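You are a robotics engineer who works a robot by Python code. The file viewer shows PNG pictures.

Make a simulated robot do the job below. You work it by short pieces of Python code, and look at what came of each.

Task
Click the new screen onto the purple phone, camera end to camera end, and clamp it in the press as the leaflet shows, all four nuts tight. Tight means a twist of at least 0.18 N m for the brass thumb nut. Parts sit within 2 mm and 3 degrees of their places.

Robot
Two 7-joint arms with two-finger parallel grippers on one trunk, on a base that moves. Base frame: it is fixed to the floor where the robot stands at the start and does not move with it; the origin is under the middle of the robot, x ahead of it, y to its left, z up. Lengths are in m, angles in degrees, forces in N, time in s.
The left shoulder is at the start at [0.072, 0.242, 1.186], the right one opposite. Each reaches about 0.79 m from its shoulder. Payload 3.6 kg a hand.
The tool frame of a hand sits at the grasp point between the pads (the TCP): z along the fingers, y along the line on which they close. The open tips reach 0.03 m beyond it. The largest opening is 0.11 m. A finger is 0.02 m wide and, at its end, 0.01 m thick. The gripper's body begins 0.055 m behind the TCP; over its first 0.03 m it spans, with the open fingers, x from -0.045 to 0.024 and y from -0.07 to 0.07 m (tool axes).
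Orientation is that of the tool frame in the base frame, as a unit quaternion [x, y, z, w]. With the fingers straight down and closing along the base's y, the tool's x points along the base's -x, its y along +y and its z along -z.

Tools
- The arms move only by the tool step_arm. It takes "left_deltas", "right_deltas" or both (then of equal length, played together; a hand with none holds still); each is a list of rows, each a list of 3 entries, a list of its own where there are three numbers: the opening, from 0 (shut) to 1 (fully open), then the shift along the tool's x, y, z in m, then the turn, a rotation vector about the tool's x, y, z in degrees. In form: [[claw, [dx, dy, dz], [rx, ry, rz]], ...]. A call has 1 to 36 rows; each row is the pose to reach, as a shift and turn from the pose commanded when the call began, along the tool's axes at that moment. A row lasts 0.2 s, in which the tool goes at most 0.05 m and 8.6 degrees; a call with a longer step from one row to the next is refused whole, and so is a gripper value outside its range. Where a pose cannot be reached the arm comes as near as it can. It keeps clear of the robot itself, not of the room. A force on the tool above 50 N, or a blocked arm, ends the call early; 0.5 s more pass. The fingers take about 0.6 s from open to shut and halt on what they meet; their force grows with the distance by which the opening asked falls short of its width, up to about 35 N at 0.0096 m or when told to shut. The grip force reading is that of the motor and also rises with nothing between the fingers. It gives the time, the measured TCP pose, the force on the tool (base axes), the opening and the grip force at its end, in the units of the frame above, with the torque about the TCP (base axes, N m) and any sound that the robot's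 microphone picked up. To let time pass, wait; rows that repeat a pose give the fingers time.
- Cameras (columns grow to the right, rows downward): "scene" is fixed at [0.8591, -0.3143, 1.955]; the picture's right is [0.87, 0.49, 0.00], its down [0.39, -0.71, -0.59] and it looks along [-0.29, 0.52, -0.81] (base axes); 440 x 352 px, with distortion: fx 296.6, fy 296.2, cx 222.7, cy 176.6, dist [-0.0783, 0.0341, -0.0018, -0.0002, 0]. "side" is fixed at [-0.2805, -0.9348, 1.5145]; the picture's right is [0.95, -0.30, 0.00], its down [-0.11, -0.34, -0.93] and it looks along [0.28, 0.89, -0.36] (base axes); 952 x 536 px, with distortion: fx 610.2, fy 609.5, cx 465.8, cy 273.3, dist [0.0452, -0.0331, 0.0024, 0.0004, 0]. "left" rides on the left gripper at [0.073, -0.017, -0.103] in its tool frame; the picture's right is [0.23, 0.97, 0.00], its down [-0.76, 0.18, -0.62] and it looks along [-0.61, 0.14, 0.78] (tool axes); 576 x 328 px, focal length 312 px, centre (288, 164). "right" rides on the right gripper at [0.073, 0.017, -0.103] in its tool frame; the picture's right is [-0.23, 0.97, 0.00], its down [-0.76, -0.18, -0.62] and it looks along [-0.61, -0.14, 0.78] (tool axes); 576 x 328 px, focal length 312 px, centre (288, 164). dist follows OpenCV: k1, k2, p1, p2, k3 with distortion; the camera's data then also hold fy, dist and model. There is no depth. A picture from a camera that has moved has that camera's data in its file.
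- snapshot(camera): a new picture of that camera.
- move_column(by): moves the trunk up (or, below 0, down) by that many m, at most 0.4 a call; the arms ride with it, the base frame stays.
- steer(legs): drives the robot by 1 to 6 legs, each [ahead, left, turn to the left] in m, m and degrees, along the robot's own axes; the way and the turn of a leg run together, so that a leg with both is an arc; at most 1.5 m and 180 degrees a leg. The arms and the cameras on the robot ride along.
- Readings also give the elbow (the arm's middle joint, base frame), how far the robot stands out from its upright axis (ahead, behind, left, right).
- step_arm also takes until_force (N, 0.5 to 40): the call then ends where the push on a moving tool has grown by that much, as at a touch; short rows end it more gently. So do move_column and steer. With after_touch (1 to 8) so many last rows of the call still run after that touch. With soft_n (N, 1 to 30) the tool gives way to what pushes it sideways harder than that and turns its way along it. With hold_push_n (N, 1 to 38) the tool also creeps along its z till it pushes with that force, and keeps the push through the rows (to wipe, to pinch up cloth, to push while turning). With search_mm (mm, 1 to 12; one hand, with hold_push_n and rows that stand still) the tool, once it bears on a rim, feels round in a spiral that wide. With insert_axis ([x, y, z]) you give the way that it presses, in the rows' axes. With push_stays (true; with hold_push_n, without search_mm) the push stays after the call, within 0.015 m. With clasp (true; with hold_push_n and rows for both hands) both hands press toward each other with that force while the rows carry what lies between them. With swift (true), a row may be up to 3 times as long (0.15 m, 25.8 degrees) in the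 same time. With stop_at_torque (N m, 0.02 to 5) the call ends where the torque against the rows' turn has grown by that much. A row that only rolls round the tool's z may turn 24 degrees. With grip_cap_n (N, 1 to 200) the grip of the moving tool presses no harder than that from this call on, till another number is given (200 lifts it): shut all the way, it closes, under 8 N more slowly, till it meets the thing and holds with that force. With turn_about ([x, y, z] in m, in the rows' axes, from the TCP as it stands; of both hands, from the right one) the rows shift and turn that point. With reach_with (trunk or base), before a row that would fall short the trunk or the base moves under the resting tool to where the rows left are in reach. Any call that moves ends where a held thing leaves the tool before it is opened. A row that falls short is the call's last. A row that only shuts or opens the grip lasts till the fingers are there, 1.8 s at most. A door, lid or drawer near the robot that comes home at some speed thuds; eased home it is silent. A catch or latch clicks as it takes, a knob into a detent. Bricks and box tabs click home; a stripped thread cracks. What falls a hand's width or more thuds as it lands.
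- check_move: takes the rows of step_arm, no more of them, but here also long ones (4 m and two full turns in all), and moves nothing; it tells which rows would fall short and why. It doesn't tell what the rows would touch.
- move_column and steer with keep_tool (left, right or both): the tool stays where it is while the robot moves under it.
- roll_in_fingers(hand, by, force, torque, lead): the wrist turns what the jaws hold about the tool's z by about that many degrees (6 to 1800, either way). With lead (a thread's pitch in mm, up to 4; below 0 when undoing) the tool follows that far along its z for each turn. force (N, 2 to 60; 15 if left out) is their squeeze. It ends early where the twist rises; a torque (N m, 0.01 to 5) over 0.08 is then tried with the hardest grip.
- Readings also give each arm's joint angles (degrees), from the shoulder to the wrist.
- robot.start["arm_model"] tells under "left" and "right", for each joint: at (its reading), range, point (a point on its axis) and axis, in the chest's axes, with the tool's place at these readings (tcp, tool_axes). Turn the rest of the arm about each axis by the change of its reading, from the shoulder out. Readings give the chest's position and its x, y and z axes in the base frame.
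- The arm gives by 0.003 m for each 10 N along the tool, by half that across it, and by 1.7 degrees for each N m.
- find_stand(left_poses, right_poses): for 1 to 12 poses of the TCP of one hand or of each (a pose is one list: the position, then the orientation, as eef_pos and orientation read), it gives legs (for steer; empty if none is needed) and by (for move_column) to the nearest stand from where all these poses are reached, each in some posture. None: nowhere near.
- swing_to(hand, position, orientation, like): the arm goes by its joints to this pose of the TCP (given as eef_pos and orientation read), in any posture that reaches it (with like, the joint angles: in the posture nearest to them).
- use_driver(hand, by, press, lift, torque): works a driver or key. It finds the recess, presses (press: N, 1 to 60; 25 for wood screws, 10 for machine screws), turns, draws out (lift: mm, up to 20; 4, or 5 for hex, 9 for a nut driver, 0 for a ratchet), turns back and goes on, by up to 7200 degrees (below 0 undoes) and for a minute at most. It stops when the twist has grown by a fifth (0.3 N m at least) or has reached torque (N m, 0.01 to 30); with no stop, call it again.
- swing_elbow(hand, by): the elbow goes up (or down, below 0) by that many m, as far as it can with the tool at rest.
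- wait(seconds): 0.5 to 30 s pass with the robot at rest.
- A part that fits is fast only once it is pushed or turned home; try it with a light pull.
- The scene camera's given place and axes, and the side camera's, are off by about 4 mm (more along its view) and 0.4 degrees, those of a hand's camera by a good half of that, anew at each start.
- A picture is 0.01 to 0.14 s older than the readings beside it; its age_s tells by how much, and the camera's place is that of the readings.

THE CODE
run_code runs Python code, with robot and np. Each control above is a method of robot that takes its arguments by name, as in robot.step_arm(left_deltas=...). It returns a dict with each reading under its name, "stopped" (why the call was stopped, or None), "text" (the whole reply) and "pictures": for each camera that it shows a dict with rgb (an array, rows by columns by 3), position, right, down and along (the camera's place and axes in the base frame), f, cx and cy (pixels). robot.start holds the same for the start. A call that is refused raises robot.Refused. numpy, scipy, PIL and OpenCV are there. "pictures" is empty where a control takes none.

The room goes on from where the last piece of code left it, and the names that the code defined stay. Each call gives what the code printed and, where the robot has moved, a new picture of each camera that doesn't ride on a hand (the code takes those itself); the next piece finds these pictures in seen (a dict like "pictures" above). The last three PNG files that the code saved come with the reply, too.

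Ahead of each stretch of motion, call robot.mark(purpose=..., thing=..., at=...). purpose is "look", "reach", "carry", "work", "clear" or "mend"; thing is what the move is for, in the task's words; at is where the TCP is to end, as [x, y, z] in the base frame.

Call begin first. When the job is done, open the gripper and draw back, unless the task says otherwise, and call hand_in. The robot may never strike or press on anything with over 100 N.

Request:
begin()

```text
The code runs in /workdir/runs/start0.
t: 0.0
left_eef_pos: [0.3372, 0.2861, 1.1446]
left_orientation: [0.0, 1.0, -0.001, -0.001]
left_force: [0.1, -0.2, -0.1]
left_torque: [0.0, 0.01, 0.02]
left_grip_width: 0.11
left_grip_force: 0.2
left_joint angles: [127.1, 69.4, -89.2, 130.2, 163.9, -131.2, 112.0]
left_elbow: [0.1935, 0.5229, 1.2499]
right_eef_pos: [0.4067, -0.0696, 1.1753]
right_orientation: [-0.001, 1.0, 0.0, -0.002]
right_force: [-0.2, 0.0, -0.7]
right_torque: [-0.02, 0.02, 0.01]
right_grip_width: 0.1101
right_grip_force: 0.1
right_joint angles: [132.2, 24.9, -96.5, 104.2, -94.1, 110.3, -138.0]
right_elbow: [0.317, -0.3492, 1.3472]
trunk travel left (down, up): [-0.302, 0.462]
robot x, y, heading: [0.0006, -0.002, 0.1]
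stands out: [0.464, 0.278, 0.587, 0.405]
chest position: [0.0524, -0.0001, 1.1885]
chest axes: [[0.9892, 0.0, -0.1465], [0.0, 1.0, -0.0001], [0.1465, 0.0001, 0.9892]]
at 0 s; pictures: scene, side
```

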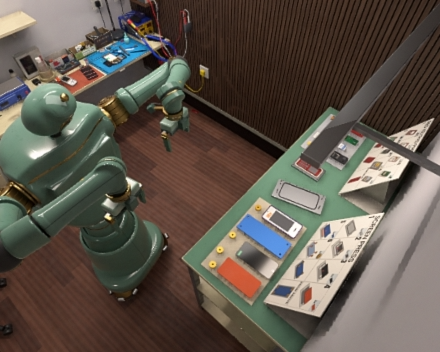

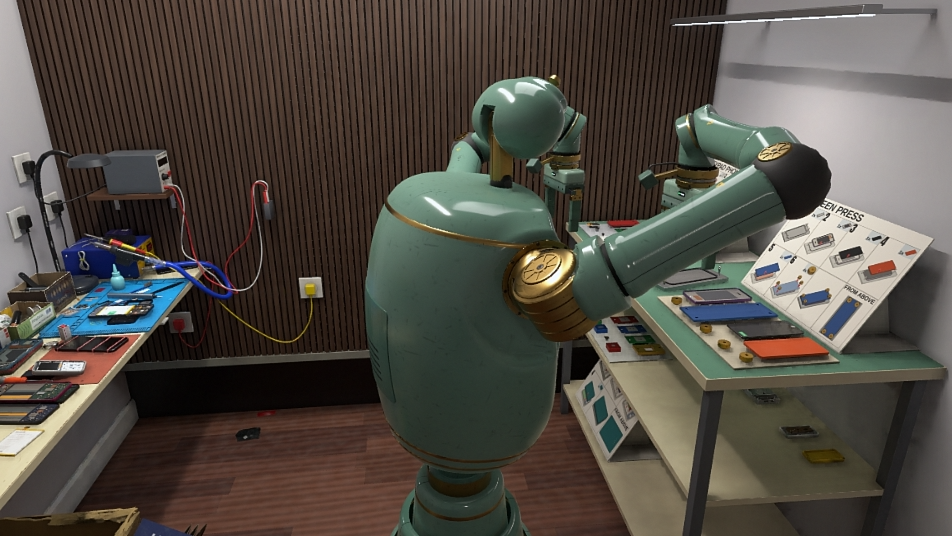

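```python
from PIL import Image
import cv2, os
print(robot.start.keys())
print(robot.start['arm_model'])
def save(img,name,scale=1,box=None):
    im=Image.fromarray(img)
    if box: im=im.crop(box)
    im=im.resize((int(im.width*scale),int(im.height*scale)),Image.LANCZOS)
    im.save(name)
P=robot.start['pictures']
for k,v in P.items(): print(k,{a:b for a,b in v.items() if a!='rgb'})
save(P['scene']['rgb'],'a.png',5,(170,100,440,352))
save(P['side']['rgb'],'b.png',4,(640,180,952,400))
s=robot.snapshot(camera='right')
print(s.keys()); print(s['text'])
save(s['pictures']['right']['rgb'],'c.png',2)
```

```text
dict_keys(['stopped', 'text', 't', 'left_eef_pos', 'left_orientation', 'left_force', 'left_torque', 'left_grip_width', 'left_grip_force', 'left_joint angles', 'left_elbow', 'right_eef_pos', 'right_orientation', 'right_force', 'right_torque', 'right_grip_width', 'right_grip_force', 'right_joint angles', 'right_elbow', 'trunk travel left (down, up)', 'robot x, y, heading', 'stands out', 'chest position', 'chest axes', 'pictures', 'arm_model'])
{'left': {'at': [127.12, 69.42, -89.22, 130.18, 163.86, -131.15, 111.96], 'range': [[-66.0, 170.0], [-23.0, 147.0], [-147.0, 147.0], [2.0, 144.0], [-164.0, 164.0], [-164.0, 164.0], [-172.0, 172.0]], 'point': [[0.0194, 0.1735, 0.0002], [0.0194, 0.2416, 0.0002], [0.0456, 0.3292, 0.0201], [0.1284, 0.5234, 0.0833], [0.1838, 0.4572, 0.1268], [0.2588, 0.2863, 0.1861], [0.2669, 0.2863, 0.1317]], 'axis': [[0.0, -1.0, -0.0001], [-0.6038, -0.0001, 0.7971], [-0.2802, -0.9361, -0.2124], [0.6138, -0.0047, -0.7894], [-0.383, 0.8727, -0.303], [-0.8683, 0.3228, 0.3766], [-0.147, 0.0001, 0.9891]], 'slides': [False, False, False, False, False, False, False], 'tcp': [0.2867, 0.2863, -0.0018], 'tool_axes': [[-0.9891, -0.0013, -0.1469], [-0.0013, 1.0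, -0.0003], [0.147, -0.0001, -0.9891]]}, 'right': {'at': [132.22, 24.86, -96.54, 104.21, -94.08, 110.27, -137.97], 'range': [[-66.0, 170.0], [-23.0, 147.0], [-147.0, 147.0], [2.0, 144.0], [-164.0, 164.0], [-164.0, 164.0], [-172.0, 172.0]], 'point': [[0.0194, -0.1738, 0.0002], [0.0194, -0.2418, 0.0002], [0.0823, -0.2812, 0.0573], [0.2402, -0.3467, 0.1962], [0.2812, -0.2621, 0.2186], [0.3222, -0.0708, 0.2266], [0.3302, -0.0708, 0.1722]], 'axis': [[0.0, -1.0, -0.0001], [0.6723, 0.0001, -0.7403], [0.6717, -0.4204, 0.6099], [-0.6324, 0.1033, 0.7677], [0.209, 0.9771, 0.0407], [-0.5007, 0.6432, -0.5794], [0.146, 0.0002, -0.9893]], 'slides': [False, False, False, False, False, False, False], 'tcp': [0.3499, -0.0707, 0.0386], 'tool_axes': [[-0.9893, -0.0003, -0.146], [-0.0003, 1.0, 0.0001], [0.146, 0.0002, -0.9893]]}}
scene {'position': array([ 0.8591, -0.3143,  1.955 ]), 'right': array([0.8744, 0.4853, 0.    ]), 'down': array([ 0.392 , -0.7064, -0.5893]), 'along': array([-0.286 ,  0.5153, -0.8079]), 'f': 296.6, 'cx': 222.7, 'cy': 176.6, 'fy': 296.2, 'dist': array([-0.0783,  0.0341, -0.0018, -0.0002,  0.    ]), 'model': 'radial', 'age_s': 0.07}
right {'position': array([ 0.3332, -0.0551,  1.2764]), 'right': array([ 2.265e-01,  9.740e-01, -9.000e-04]), 'down': array([ 0.7625, -0.1767,  0.6223]), 'along': array([ 0.606 , -0.1417, -0.7828]), 'f': 311.6, 'cx': 288.0, 'cy': 164.0, 'age_s': 0.029}
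left {'position': array([0.2643, 0.2682, 1.2478]), 'right': array([-2.284e-01,  9.735e-01, -6.000e-04]), 'down': array([0.7602, 0.1787, 0.6246]), 'along': array([ 0.6082,  0.1422, -0.7809]), 'f': 311.6, 'cx': 288.0, 'cy': 164.0, 'age_s': 0.027}
side {'position': array([-0.2805, -0.9348,  1.5145]), 'right': array([ 0.9524, -0.3049,  0.    ]), 'down': array([-0.1083, -0.3384, -0.9348]), 'along': array([ 0.285 ,  0.8903, -0.3553]), 'f': 610.2, 'cx': 465.8, 'cy': 273.3, 'fy': 609.5, 'dist': array([ 0.0452, -0.0331,  0.0024,  0.0004,  0.    ]), 'model': 'radial', 'age_s': 0.065}
dict_keys(['stopped', 'text', 'taken', 'pictures'])
taken
at 0 s; pictures: a.png, b.png, c.png
```

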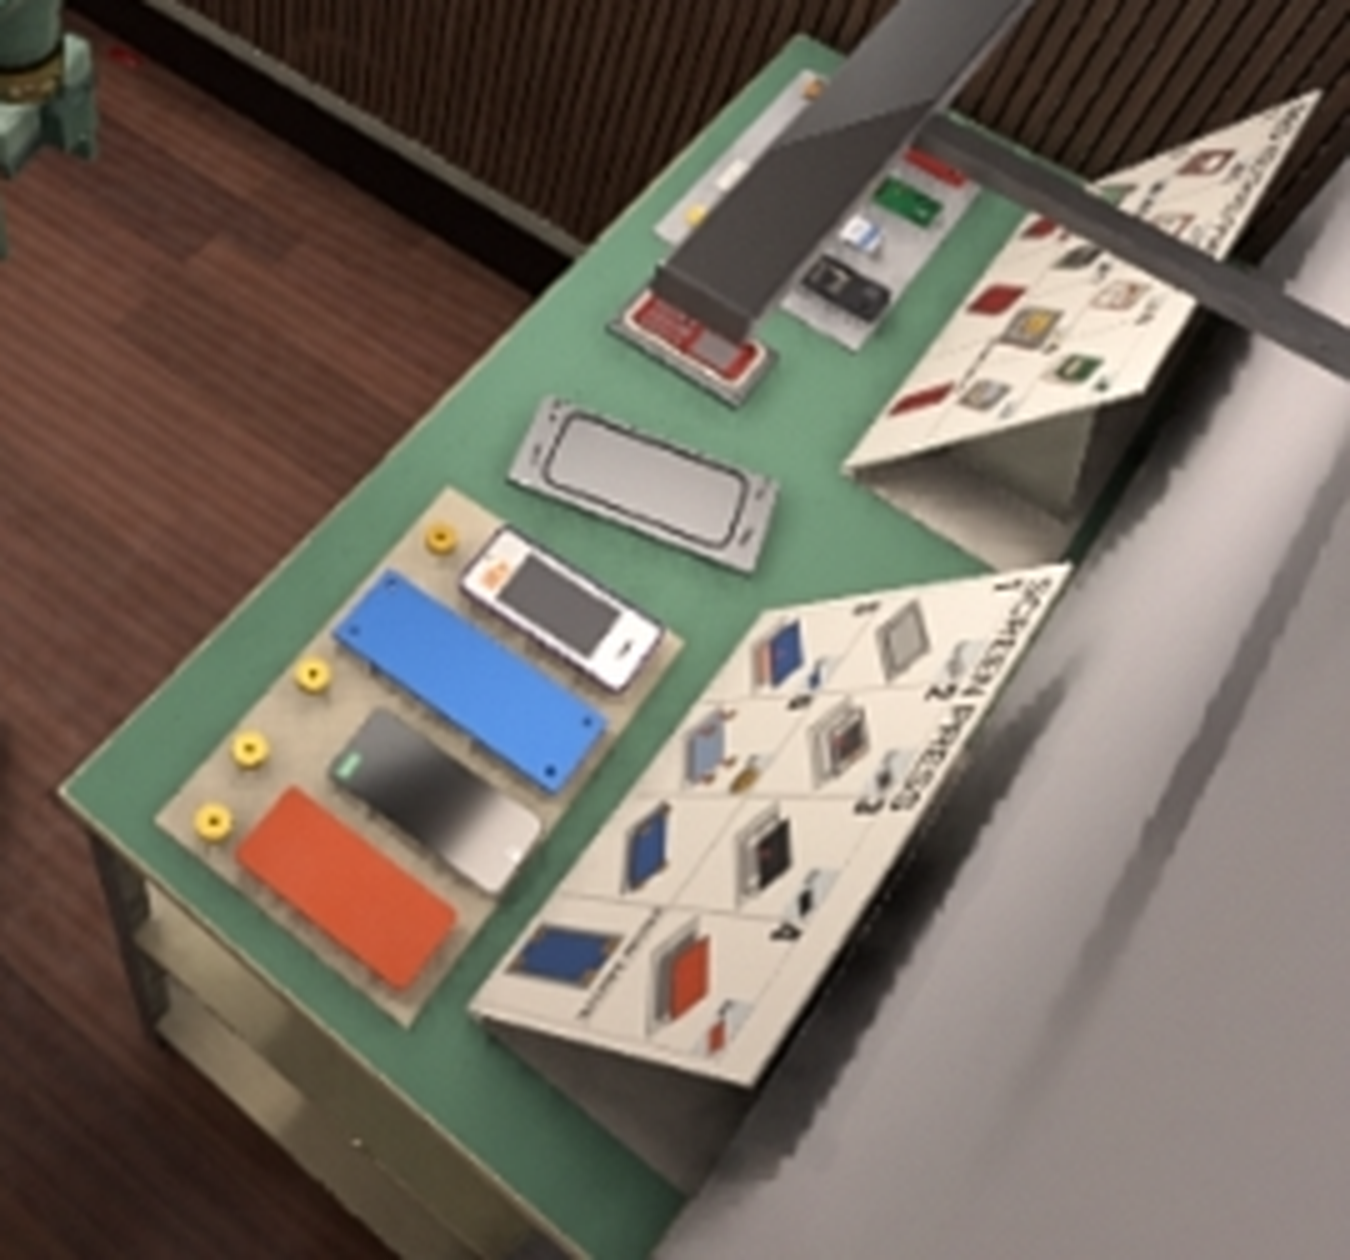

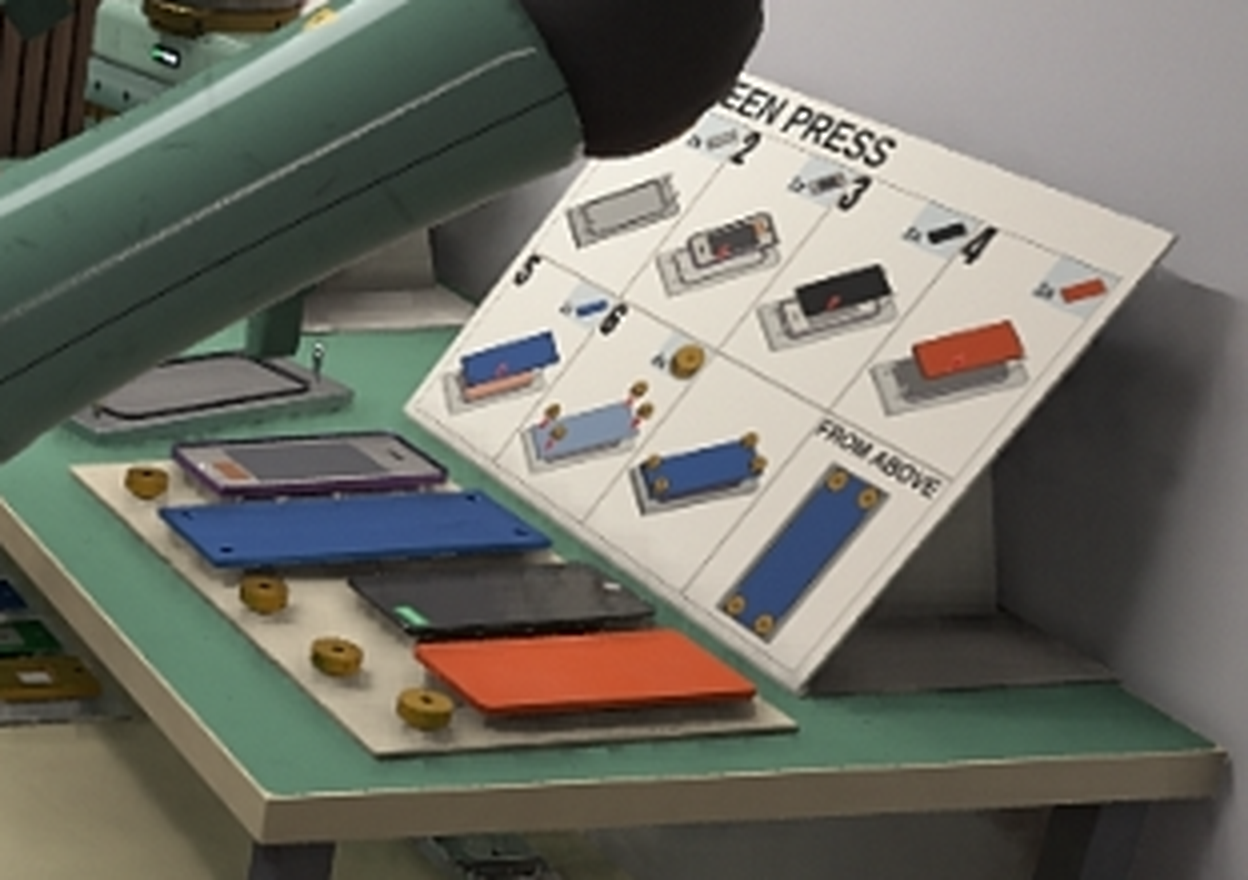

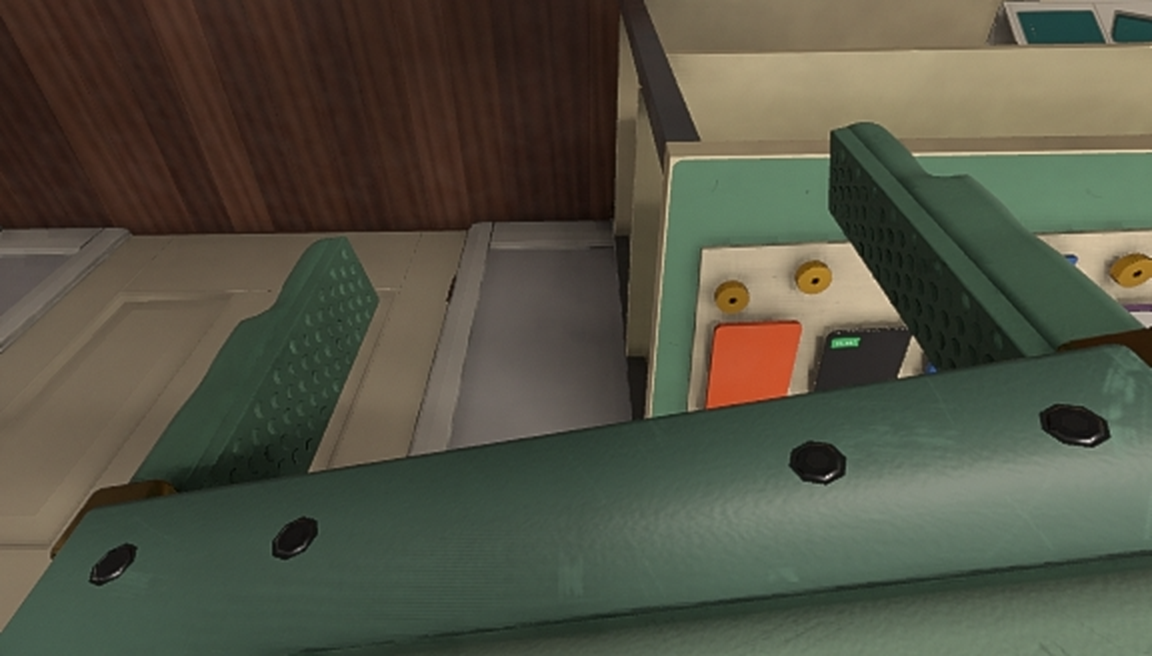

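```python
from scipy.spatial.transform import Rotation as Rot
def ray(c,u,v):
    fx=c['f']; fy=c.get('fy',fx)
    if 'dist' in c:
        K=np.array([[fx,0,c['cx']],[0,fy,c['cy']],[0,0,1.]])
        x,y=cv2.undistortPoints(np.array([[[u,v]]],float),K,np.array(c['dist']))[0,0]
    else: x,y=(u-c['cx'])/fx,(v-c['cy'])/fy
    d=x*np.array(c['right'])+y*np.array(c['down'])+np.array(c['along'])
    return np.array(c['position']),d/np.linalg.norm(d)
def onz(c,u,v,z):
    p,d=ray(c,u,v); return p+d*(z-p[2])/d[2]
def tri(obs):
    A=np.zeros((3,3));b=np.zeros(3)
    rs=[ray(*o) for o in obs]
    for p,d in rs:
        M=np.eye(3)-np.outer(d,d);A+=M;b+=M@p
    x=np.linalg.solve(A,b)
    return x,[np.linalg.norm(np.cross(x-p,d)) for p,d in rs]
def proj(c,X):
    X=np.atleast_2d(X)-np.array(c['position'])
    x=X@np.array(c['right']);y=X@np.array(c['down']);z=X@np.array(c['along'])
    x=x/z;y=y/z
    if 'dist' in c:
        k1,k2,p1,p2,k3=c['dist'];r2=x*x+y*y;s=1+k1*r2+k2*r2**2+k3*r2**3
        x,y=x*s+2*p1*x*y+p2*(r2+2*x*x),y*s+p1*(r2+2*y*y)+2*p2*x*y
    return np.stack([c['cx']+c['f']*x,c['cy']+c.get('fy',c['f'])*y],1)
np.set_printoptions(precision=4,suppress=True,linewidth=160)
sc,sd,rc,lc=P['scene'],P['side'],P['right'],P['left']
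A=lambda u,v:(sc,170+u/5-.5,100+v/5-.5)
B=lambda u,v:(sd,640+u/4-.5,180+v/4-.5)
C=lambda u,v:(rc,u/2-.5,v/2-.5)
for n,o in dict(nut1=[A(213,821),B(425,699),C(732,300)],nut2=[A(249,748),B(337,649),C(814,280)],nut3=[A(313,674),B(263,586)],nut4=[A(440,537),B(147,474),C(1135,272)],
  tablecorner=[A(60,792),B(266,795),C(668,157)],h1=[A(354,630),B(226,549)],h2=[A(391,582),B(187,516)],h3=[A(587,721),B(473,498)],h4=[A(550,771),B(522,531)],
  mat1=[A(157,820),B(378,757),C(702,248)],mat2=[A(410,1027),B(798,728)],mat3=[A(447,487),B(71,466)],stud=[A(775,480),B(318,345)],
  leaf1=[A(470,1012),B(800,692)],leaf2=[A(752,1085),B(1175,234)]).items():
    x,e=tri(o);print(n,x,np.array(e))
save(lc['rgb'],'a.png',2)
```

```text
nut1 [ 0.6405 -0.0026  0.8849] [0.0023 0.0047 0.004 ]
nut2 [0.6357 0.0598 0.8849] [0.0028 0.0047 0.0041]
nut3 [0.6507 0.1374 0.888 ] [0.0022 0.0022]
nut4 [0.6836 0.297  0.8862] [0.0035 0.0047 0.0058]
tablecorner [ 0.5219 -0.0335  0.8645] [0.0019 0.0031 0.0034]
h1 [0.6618 0.1862 0.889 ] [0.0026 0.0026]
h2 [0.6697 0.2372 0.8894] [0.0047 0.0047]
h3 [0.8547 0.2014 0.8914] [0.0032 0.0032]
h4 [0.8454 0.1504 0.8919] [0.0031 0.0031]
mat1 [ 0.5999 -0.0184  0.8662] [0.0036 0.0052 0.0038]
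mat2 [ 0.8336 -0.0614  0.8702] [0.0036 0.0036]
mat3 [0.6675 0.3519 0.8762] [0.0029 0.0029]
stud [0.9213 0.4521 0.9108] [0.0196 0.0196]
leaf1 [ 0.866  -0.0325  0.8718] [0.0035 0.0035]
leaf2 [ 1.0096 -0.0631  1.1303] [0.0023 0.0023]
at 0 s; pictures: a.png
```

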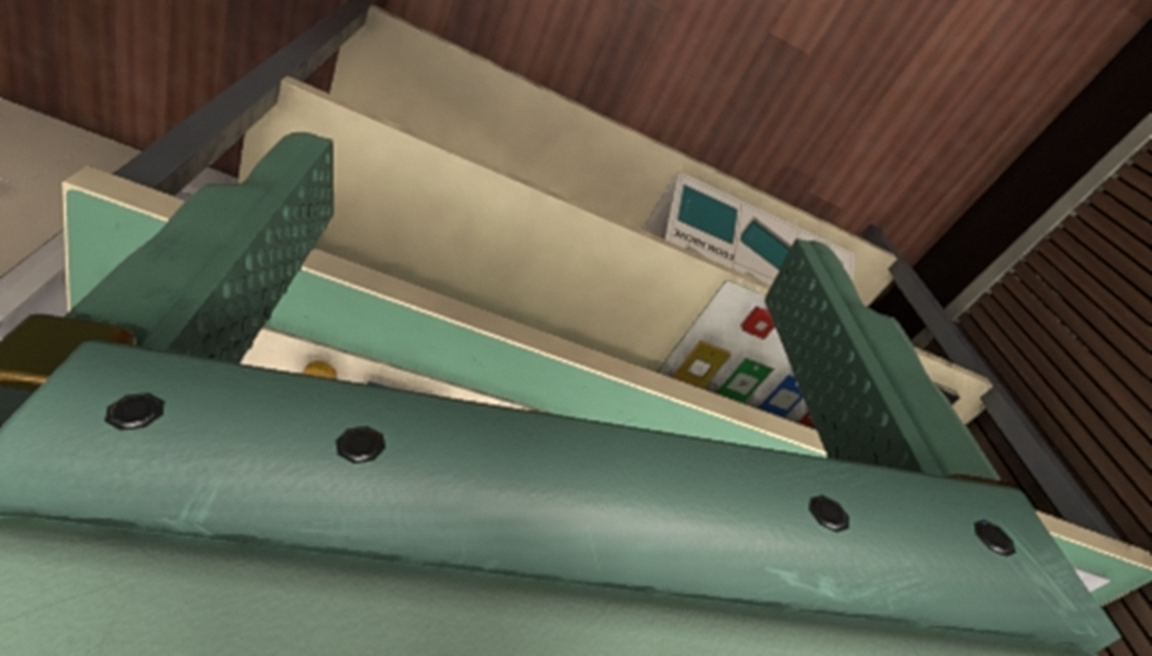

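```python
def snap(cam,n=1):
    ims=[]
    for i in range(n):
        p=robot.snapshot(camera=cam)['pictures'][cam]; ims.append(p['rgb'].astype(np.float32))
    p=dict(p); p['rgb']=np.clip(np.mean(ims,0)+.5,0,255).astype(np.uint8); return p
sc=snap('scene',6); sd=snap('side',6)
def ortho(c,z,x0,x1,y0,y1,res=0.0005,grid=0.05):
    # picture: up = +x, left = +y
    xs=np.arange(x1,x0,-res); ys=np.arange(y1,y0,-res)
    Y,X=np.meshgrid(ys,xs)
    uv=proj(c,np.stack([X.ravel(),Y.ravel(),np.full(X.size,z)],1)).astype(np.float32)
    im=cv2.remap(c['rgb'],uv[:,0].reshape(X.shape),uv[:,1].reshape(X.shape),cv2.INTER_CUBIC)
    if grid:
        for x in np.arange(np.ceil(x0/grid)*grid,x1,grid):
            r=int(round((x1-x)/res)); cv2.line(im,(0,r),(12,r),(255,255,0),1); cv2.putText(im,'%.3f'%x,(14,r+4),0,0.4,(255,255,0),1)
            for y in np.arange(np.ceil(y0/grid)*grid,y1,grid):
                cv2.drawMarker(im,(int(round((y1-y)/res)),r),(0,255,255),0,5,1)
        for y in np.arange(np.ceil(y0/grid)*grid,y1,grid):
            r=int(round((y1-y)/res)); cv2.line(im,(r,0),(r,12),(255,255,0),1); cv2.putText(im,'%.3f'%y,(r-18,24),0,0.4,(255,255,0),1)
    return im
save(ortho(sc,0.885,0.5,1.05,-0.1,0.7,0.0006),'a.png')
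save(sd['rgb'],'b.png',6,(735,190,940,360))
save(np.ascontiguousarray(np.rot90(sc['rgb'][200:330,255:395],1)),'c.png',8)
```

```text
at 0 s; pictures: a.png, b.png, c.png
```

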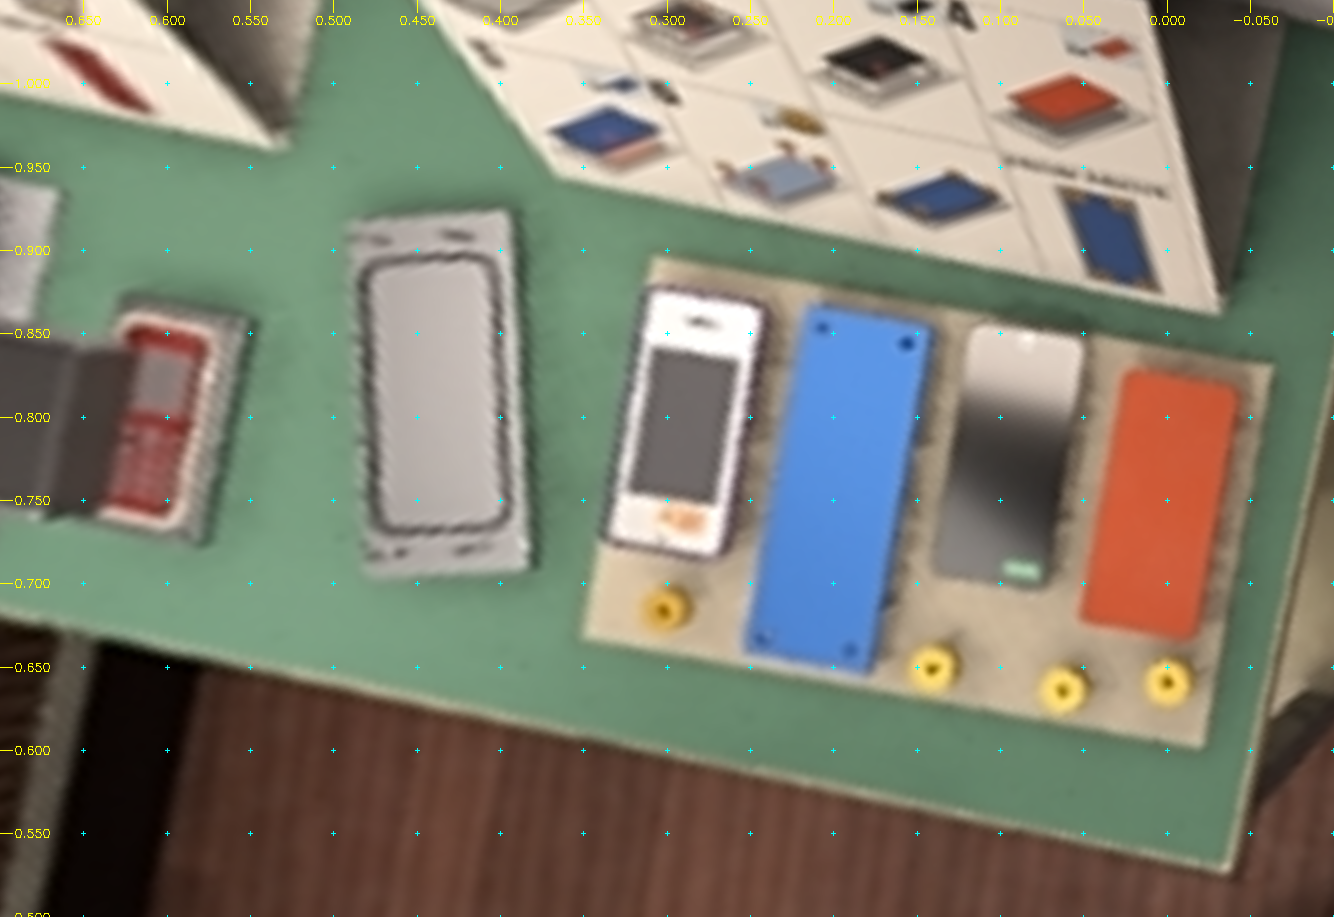

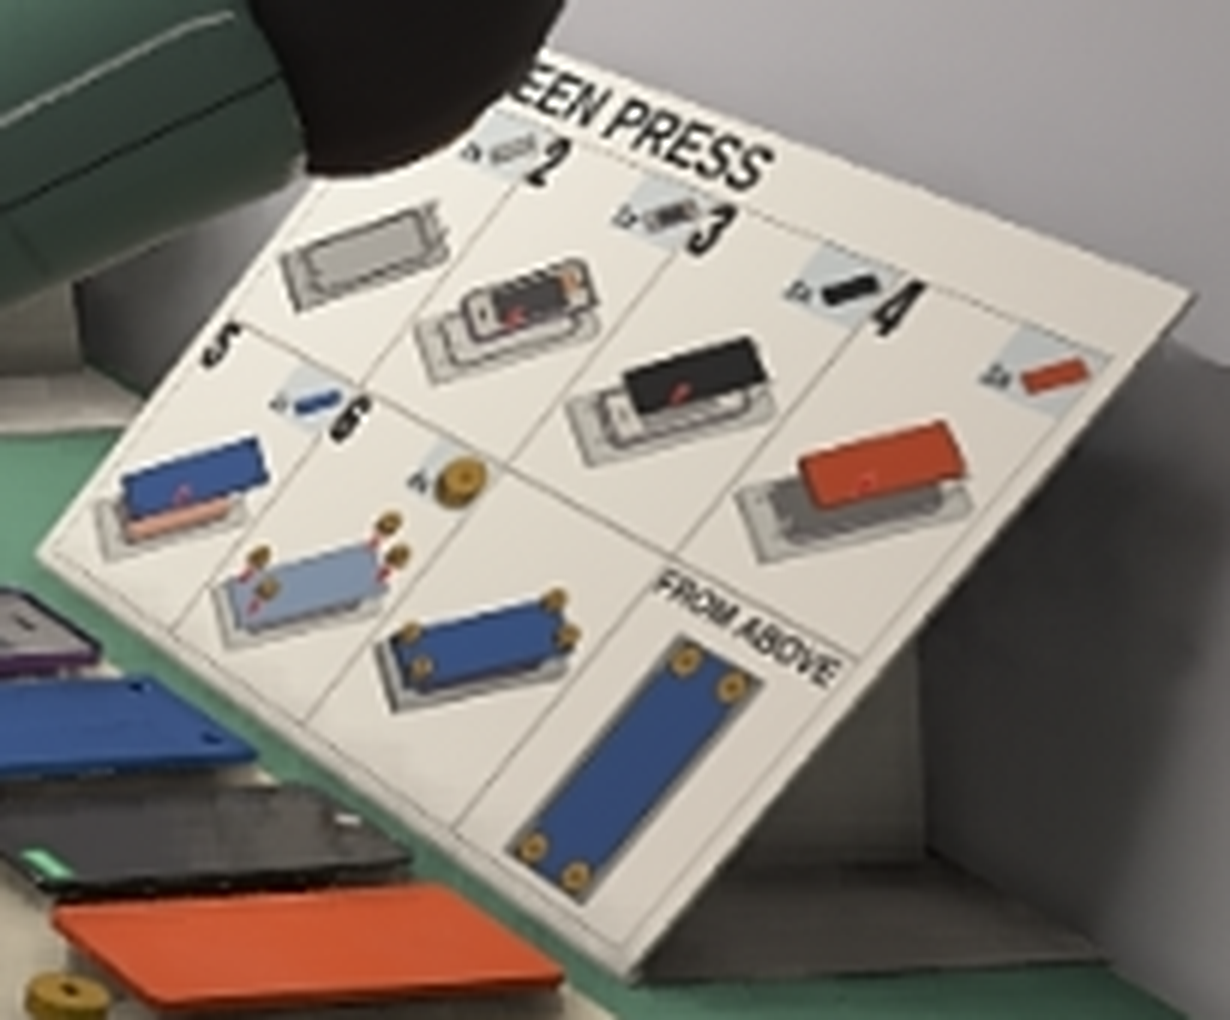

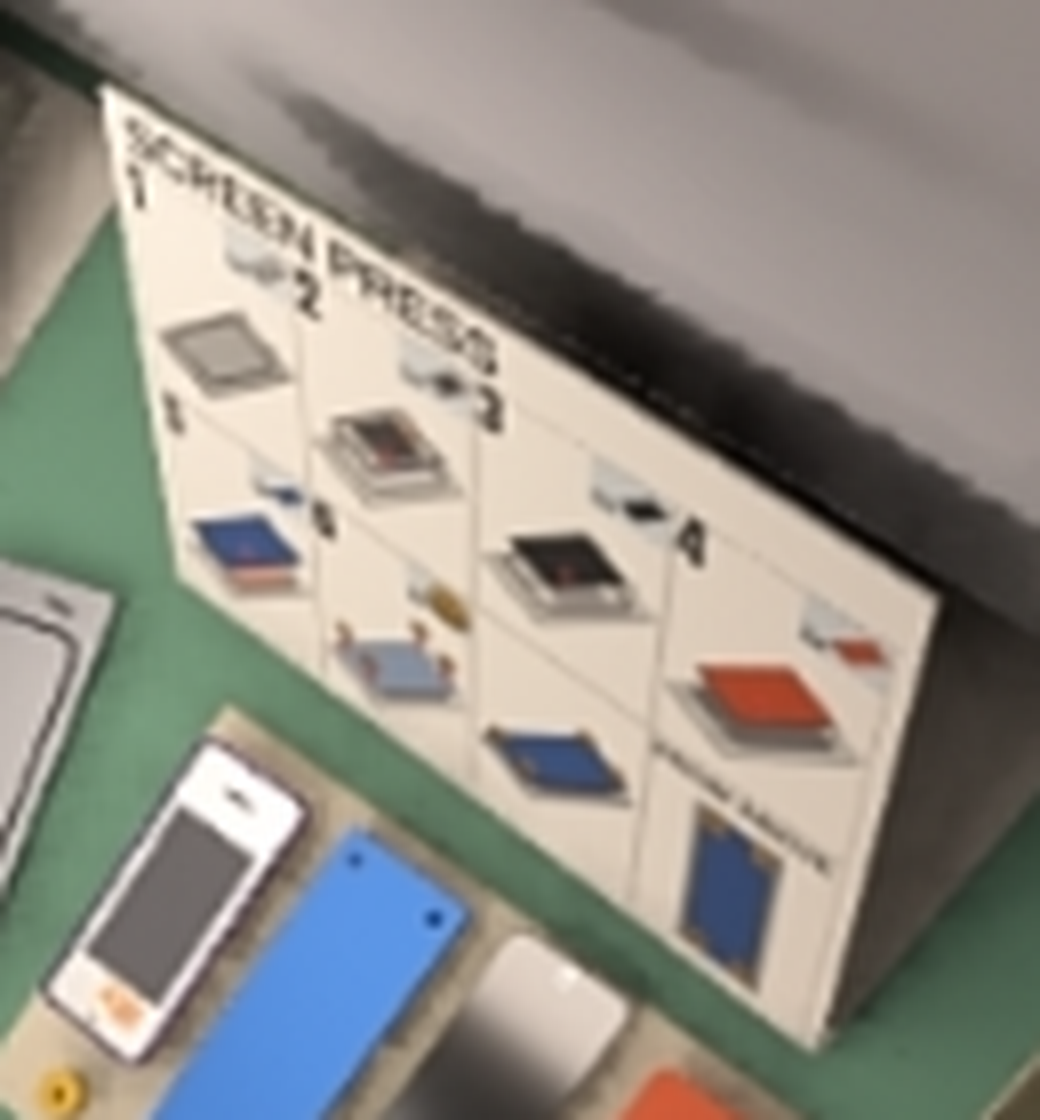

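```python
def Rdown(yaw):  # fingers down; tool -x points along heading yaw
    return Rot.from_euler('z',yaw,degrees=True)*Rot.from_quat([0,1,0,0])
def pose(p,yaw): return list(map(float,p))+list(map(float,Rdown(yaw).as_quat()))
pts=[((0.64,0,0.905),-10),((0.75,0.005,0.905),-10),((0.797,0.29,0.905),-10),((0.684,0.297,0.905),-10),((0.815,0.435,0.91),3),((0.815,0.435,1.02),3),((0.905,0.465,0.93),3),((0.905,0.465,1.0),3),((0.72,0.40,0.93),3)]
for k in ('left_poses','right_poses'):
    r=robot.find_stand(**{k:[pose(*p) for p in pts]}); print(k,r['text'])
r=robot.find_stand(right_poses=[pose(*p) for p in pts],left_poses=[pose((0.815,0.435,0.93),3)]); print(r['text'])
save(ortho(sc,0.0,-0.7,1.2,-0.6,1.7,0.002,0.2),'a.png')
save(sc['rgb'],'b.png',3)
```

```text
left_poses legs: [[0.3, 0.15, 0.0], [0.0, 0.0, -15.0]]
by: 0.0
right_poses legs: [[0.375, 0.6, 0.0]]
by: 0.0
legs: [[0.375, 0.525, 0.0]]
by: 0.0
at 0 s; pictures: scene, side, a.png, b.png
```

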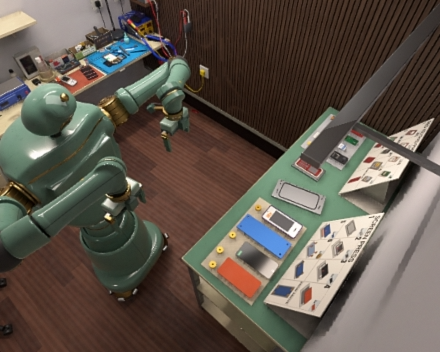

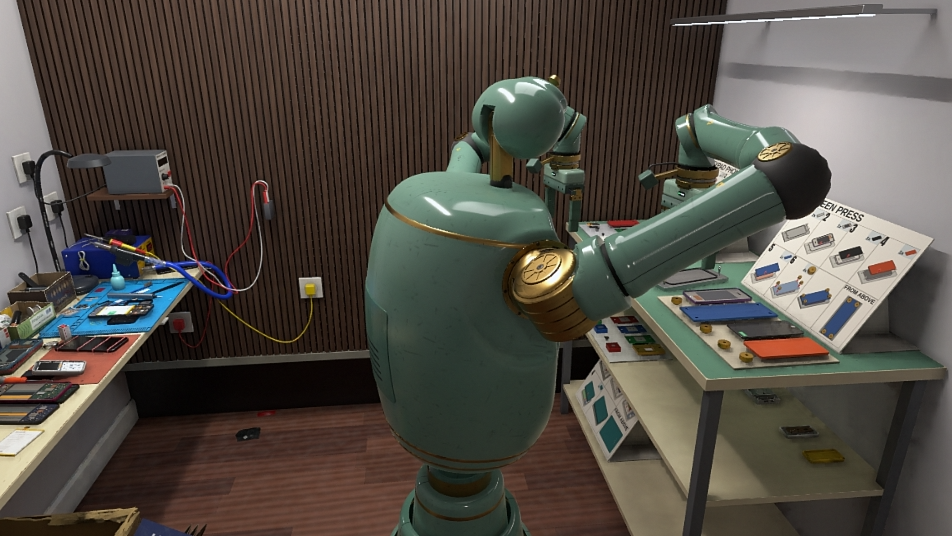

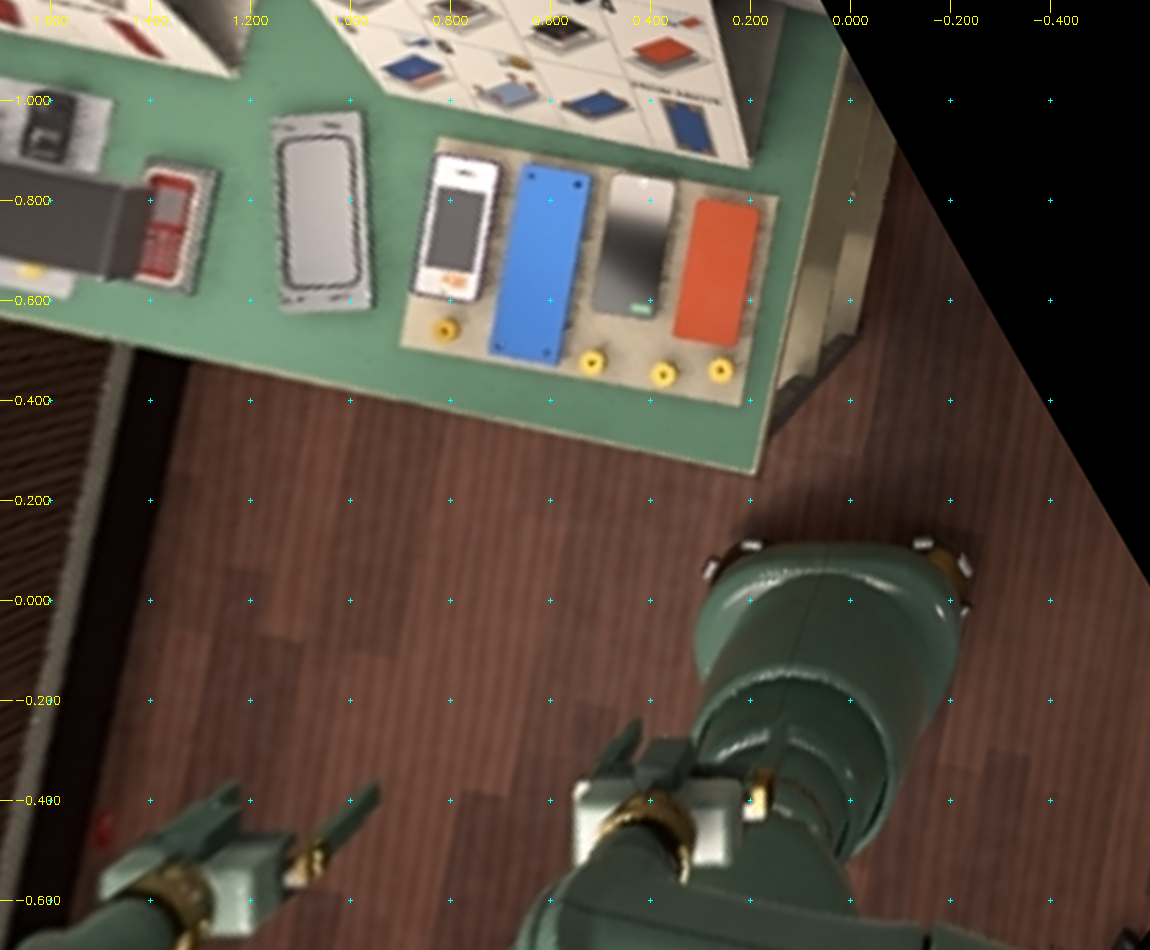

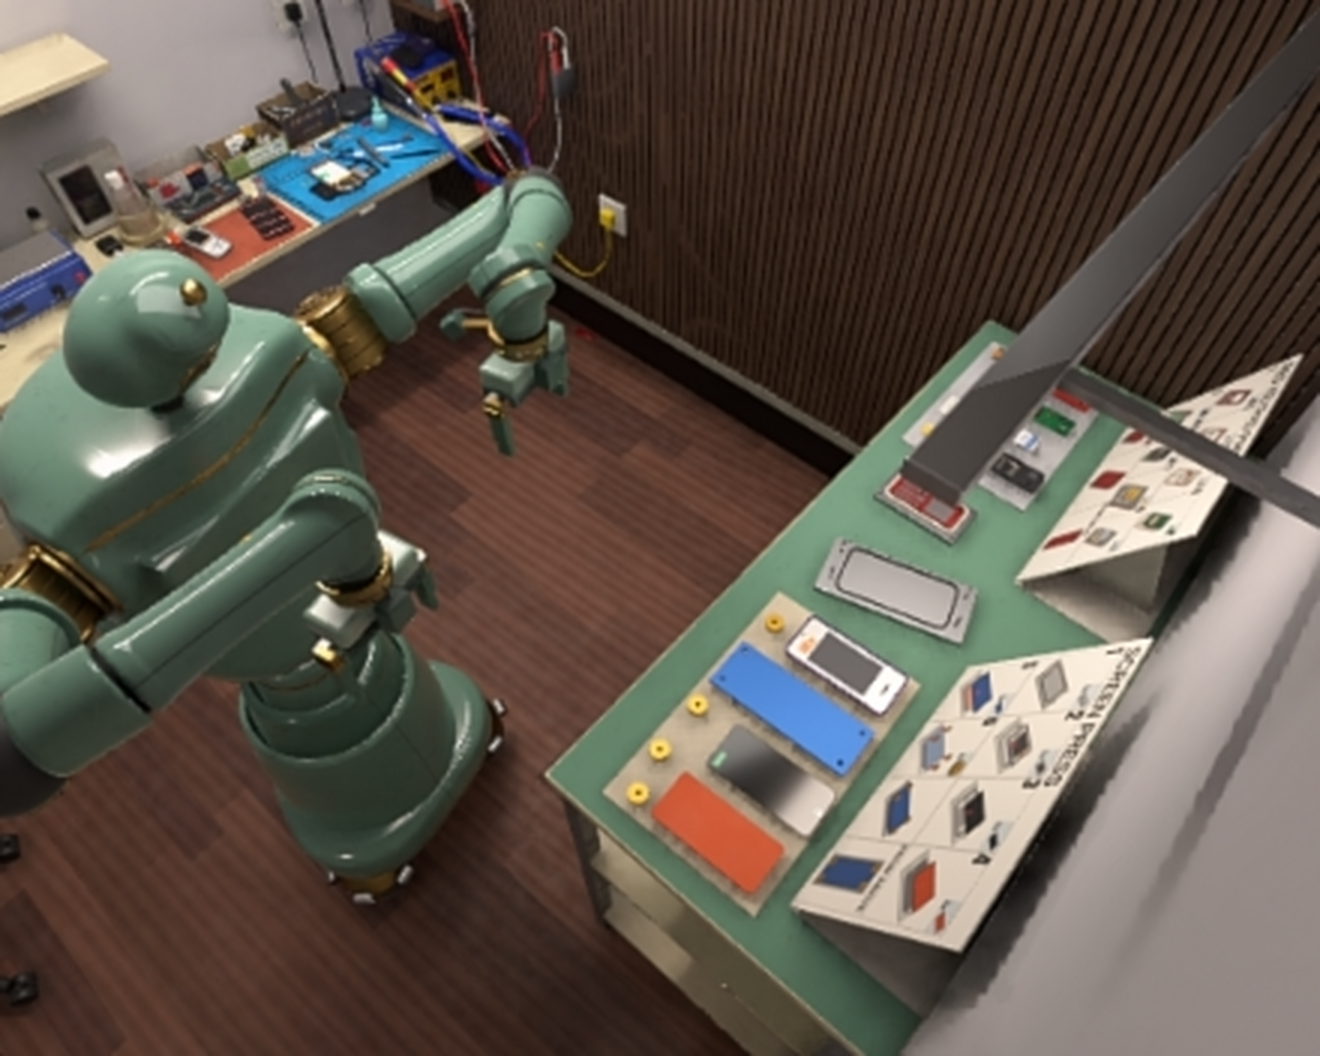

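```python
from scipy.optimize import least_squares
AM=robot.start['arm_model']
def fk(hand,q):
    m=AM[hand];R=np.eye(3);t=np.zeros(3);pts=[]
    for i in range(7):
        p=np.array(m['point'][i]);a=np.array(m['axis'][i]);a=a/np.linalg.norm(a)
        pts.append(R@p+t)
        Ri=Rot.from_rotvec(a*np.radians(q[i]-m['at'][i])).as_matrix()
        t=t+R@(p-Ri@p);R=R@Ri
    return R@np.array(m['tcp'])+t, R@np.array(m['tool_axes']).T, np.array(pts)
CP0=np.array(robot.start['chest position']);CR0=np.array(robot.start['chest axes']).T
p,R,_=fk('right',AM['right']['at']);print(CP0+CR0@p,CR0@R)
def chest(stand):
    Rz=Rot.from_euler('z',stand[2],degrees=True).as_matrix()
    return np.array([stand[0],stand[1],0])+Rz@CP0,Rz@CR0
def ik(hand,stand,pos,Rt,q0,ez=None):
    cp,cr=chest(stand)
    def f(q):
        p,R,pts=fk(hand,q)
        e=[(cp+cr@p-pos)*1000,np.degrees(Rot.from_matrix(cr@R@Rt.as_matrix().T).as_rotvec())*3,(q-q0)*0.003]
        if ez is not None: e.append([((cp+cr@pts[3])[2]-ez)*50])
        return np.concatenate(e)
    r=least_squares(f,q0);return r.x,np.linalg.norm(r.fun[:6]),cp+cr@fk(hand,r.x)[2][3]
np.set_printoptions(precision=3)
for stand in [(0.35,0.52,-3)]:
  for ez in (1.3,1.2,1.1):
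    print(stand,ez)
    for p,y in pts:
        q,e,el=ik('right',stand,np.array(p),Rdown(y),np.array(AM['right']['at']),ez);print(p,y,q.round(0),round(e,1),el)
print('lamp',tri([(sc,310,162),(sd,872,12)]))
print('head top',tri([(sc,64,97),(sd,554,78)]))
np.set_printoptions(precision=4)
```

```text
[ 0.4042 -0.0708  1.1754] [[-1.     -0.0003 -0.0005]
 [-0.0003  1.      0.0001]
 [ 0.0005  0.     -1.    ]]
(0.35, 0.52, -3) 1.3
(0.64, 0, 0.905) -10 [  -0.  115.  -32.  115.  -93.   51. -171.] 0.0 [ 0.436 -0.016  1.3  ]
(0.75, 0.005, 0.905) -10 [ 144.   53. -181.   96.  -71.   49. -179.] 0.0 [0.546 0.017 1.3  ]
(0.797, 0.29, 0.905) -10 [ 127.   27. -148.  108.  -86.   50. -126.] 0.0 [0.665 0.134 1.3  ]
(0.684, 0.297, 0.905) -10 [ 129.   35. -148.  134. -111.   53.  -98.] 0.0 [0.641 0.097 1.3  ]
(0.815, 0.435, 0.91) 3 [ 124.    3. -141.   96.  -72.   50. -133.] 0.0 [0.7  0.26 1.3 ]
(0.815, 0.435, 1.02) 3 [ 123.   18. -116.   98.  -92.   83. -138.] 0.0 [0.688 0.191 1.3  ]
(0.905, 0.465, 0.93) 3 [ 125.  -21. -168.   66.  -17.   57. -176.] 0.0 [0.687 0.377 1.288]
(0.905, 0.465, 1.0) 3 [ 124.   -2. -136.   67.  -65.   75. -159.] 0.0 [0.7   0.292 1.3  ]
(0.72, 0.4, 0.93) 3 [ 124.   20. -132.  122.  -99.   59. -111.] 0.0 [0.684 0.176 1.3  ]
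(0.35, 0.52, -3) 1.2
(0.64, 0, 0.905) -10 [  71.  100.  -84.  115. -119.   82. -180.] 0.0 [ 0.373 -0.036  1.2  ]
(0.75, 0.005, 0.905) -10 [ 120.   78. -132.   96. -111.   81. -180.] 0.0 [ 0.482 -0.03   1.2  ]
(0.797, 0.29, 0.905) -10 [ 105.   43. -115.  108. -116.   82. -132.] 0.0 [0.644 0.068 1.2  ]
(0.684, 0.297, 0.905) -10 [ 106.   51. -119.  134. -127.   83. -113.] 0.0 [0.612 0.037 1.2  ]
(0.815, 0.435, 0.91) 3 [ 103.   19. -112.   96. -111.   82. -133.] 0.0 [0.709 0.185 1.2  ]
(0.815, 0.435, 1.02) 3 [ 101.   22.  -89.   98. -124.  112. -146.] 0.0 [0.703 0.168 1.2  ]
(0.905, 0.465, 0.93) 3 [ 103.    5. -112.   66. -102.   86. -154.] 0.0 [0.721 0.256 1.2  ]
(0.905, 0.465, 1.0) 3 [ 101.    8.  -94.   67. -119.  106. -161.] 0.0 [0.72  0.242 1.2  ]
(0.72, 0.4, 0.93) 3 [ 103.   31. -108.  122. -121.   89. -121.] 0.0 [0.683 0.124 1.2  ]
(0.35, 0.52, -3) 1.1
(0.64, 0, 0.905) -10 [ 148.  110. -144.  115. -142.  110. -196.] 0.0 [ 0.351 -0.021  1.1  ]
(0.75, 0.005, 0.905) -10 [  33.   73.  -27.   96. -142.  110. -195.] 0.0 [ 0.462 -0.022  1.1  ]
(0.797, 0.29, 0.905) -10 [  76.   46.  -78.  108. -142.  110. -148.] 0.0 [0.621 0.06  1.1  ]
(0.684, 0.297, 0.905) -10 [  72.   55.  -81.  134. -146.  111. -132.] 0.0 [0.58  0.027 1.1  ]
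(0.815, 0.435, 0.91) 3 [  81.   21.  -84.   96. -142.  112. -149.] 0.0 [0.692 0.173 1.1  ]
(0.815, 0.435, 1.02) 3 [  80.   17.  -62.   98. -169.  151. -175.] 0.0 [0.699 0.193 1.1  ]
(0.905, 0.465, 0.93) 3 [  81.    6.  -73.   66. -152.  118. -170.] 0.0 [0.709 0.253 1.1  ]
(0.905, 0.465, 1.0) 3 [  80.    2.  -56.   67. -180.  145. -190.] 0.0 [0.71  0.27  1.101]
(0.72, 0.4, 0.93) 3 [  80.   33.  -83.  122. -145.  117. -138.] 0.0 [0.665 0.116 1.1  ]
lamp (array([0.835, 0.037, 1.562]), [np.float64(0.001028224828166522), np.float64(0.0010282248281665756)])
head top (array([0.182, 0.03 , 1.456]), [np.float64(0.0017909040036596985), np.float64(0.001790904003659516)])
at 0 s; pictures: none, as the robot has not moved
```

```python
LOG=[]
def show(r,h='right'):
    global S
    S=r
    print('t',r['t'],'stopped',r['stopped'],'pos',r[h+'_eef_pos'],'q',r[h+'_orientation'],'F',r[h+'_force'],'T',r[h+'_torque'],'w',r[h+'_grip_width'],'gf',r[h+'_grip_force'])
    print('  j',r[h+'_joint angles'],'elbow',r[h+'_elbow'],'base',r['robot x, y, heading'],'chest',r['chest position'])
    for k in r:
        if k not in robot.start: print('  ',k,r[k])
robot.mark(purpose='reach',thing='purple phone',at=[0.747,0.45,1.175])
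r=robot.steer(legs=[[0.2,0.306,0]]);show(r);print(r['text'])
V={}
V['r0']=snap('right',6);V['r0']['S']=r
save(np.ascontiguousarray(V['r0']['rgb'][::-1,::-1]),'a.png',3)
```

```text
t 3.3 stopped None pos [0.6061, 0.2338, 1.1752] q [-0.002, 1.0, 0.0, -0.002] F [-0.2, -0.2, 0.7] T [-0.01, -0.02, 0.02] w 0.1101 gf 0.2
  j [132.2, 24.8, -96.5, 104.2, -94.1, 110.3, -138.0] elbow [0.5185, -0.0428, 1.3458] base [0.1955, 0.302, 0.2] chest [0.2529, 0.3044, 1.1886]
t: 3.3
left_eef_pos: [0.5366, 0.5905, 1.144]
left_orientation: [-0.001, 1.0, -0.001, -0.001]
left_force: [0.6, -0.8, -0.3]
left_torque: [-0.03, 0.02, -0.04]
left_grip_width: 0.11
left_grip_force: 0.0
left_joint angles: [127.1, 69.4, -89.2, 130.1, 163.9, -131.2, 111.9]
left_elbow: [0.3938, 0.8275, 1.2511]
right_eef_pos: [0.6061, 0.2338, 1.1752]
right_orientation: [-0.002, 1.0, 0.0, -0.002]
right_force: [-0.2, -0.2, 0.7]
right_torque: [-0.01, -0.02, 0.02]
right_grip_width: 0.1101
right_grip_force: 0.2
right_joint angles: [132.2, 24.8, -96.5, 104.2, -94.1, 110.3, -138.0]
right_elbow: [0.5185, -0.0428, 1.3458]
trunk travel left (down, up): [-0.302, 0.462]
robot x, y, heading: [0.1955, 0.302, 0.2]
stands out: [0.465, 0.326, 0.588, 0.405]
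chest position: [0.2529, 0.3044, 1.1886]
chest axes: [[0.9892, 0.0015, -0.1469], [-0.0016, 1.0, -0.0005], [0.1469, 0.0007, 0.9892]]
at 3 s; pictures: scene, side, a.png
```

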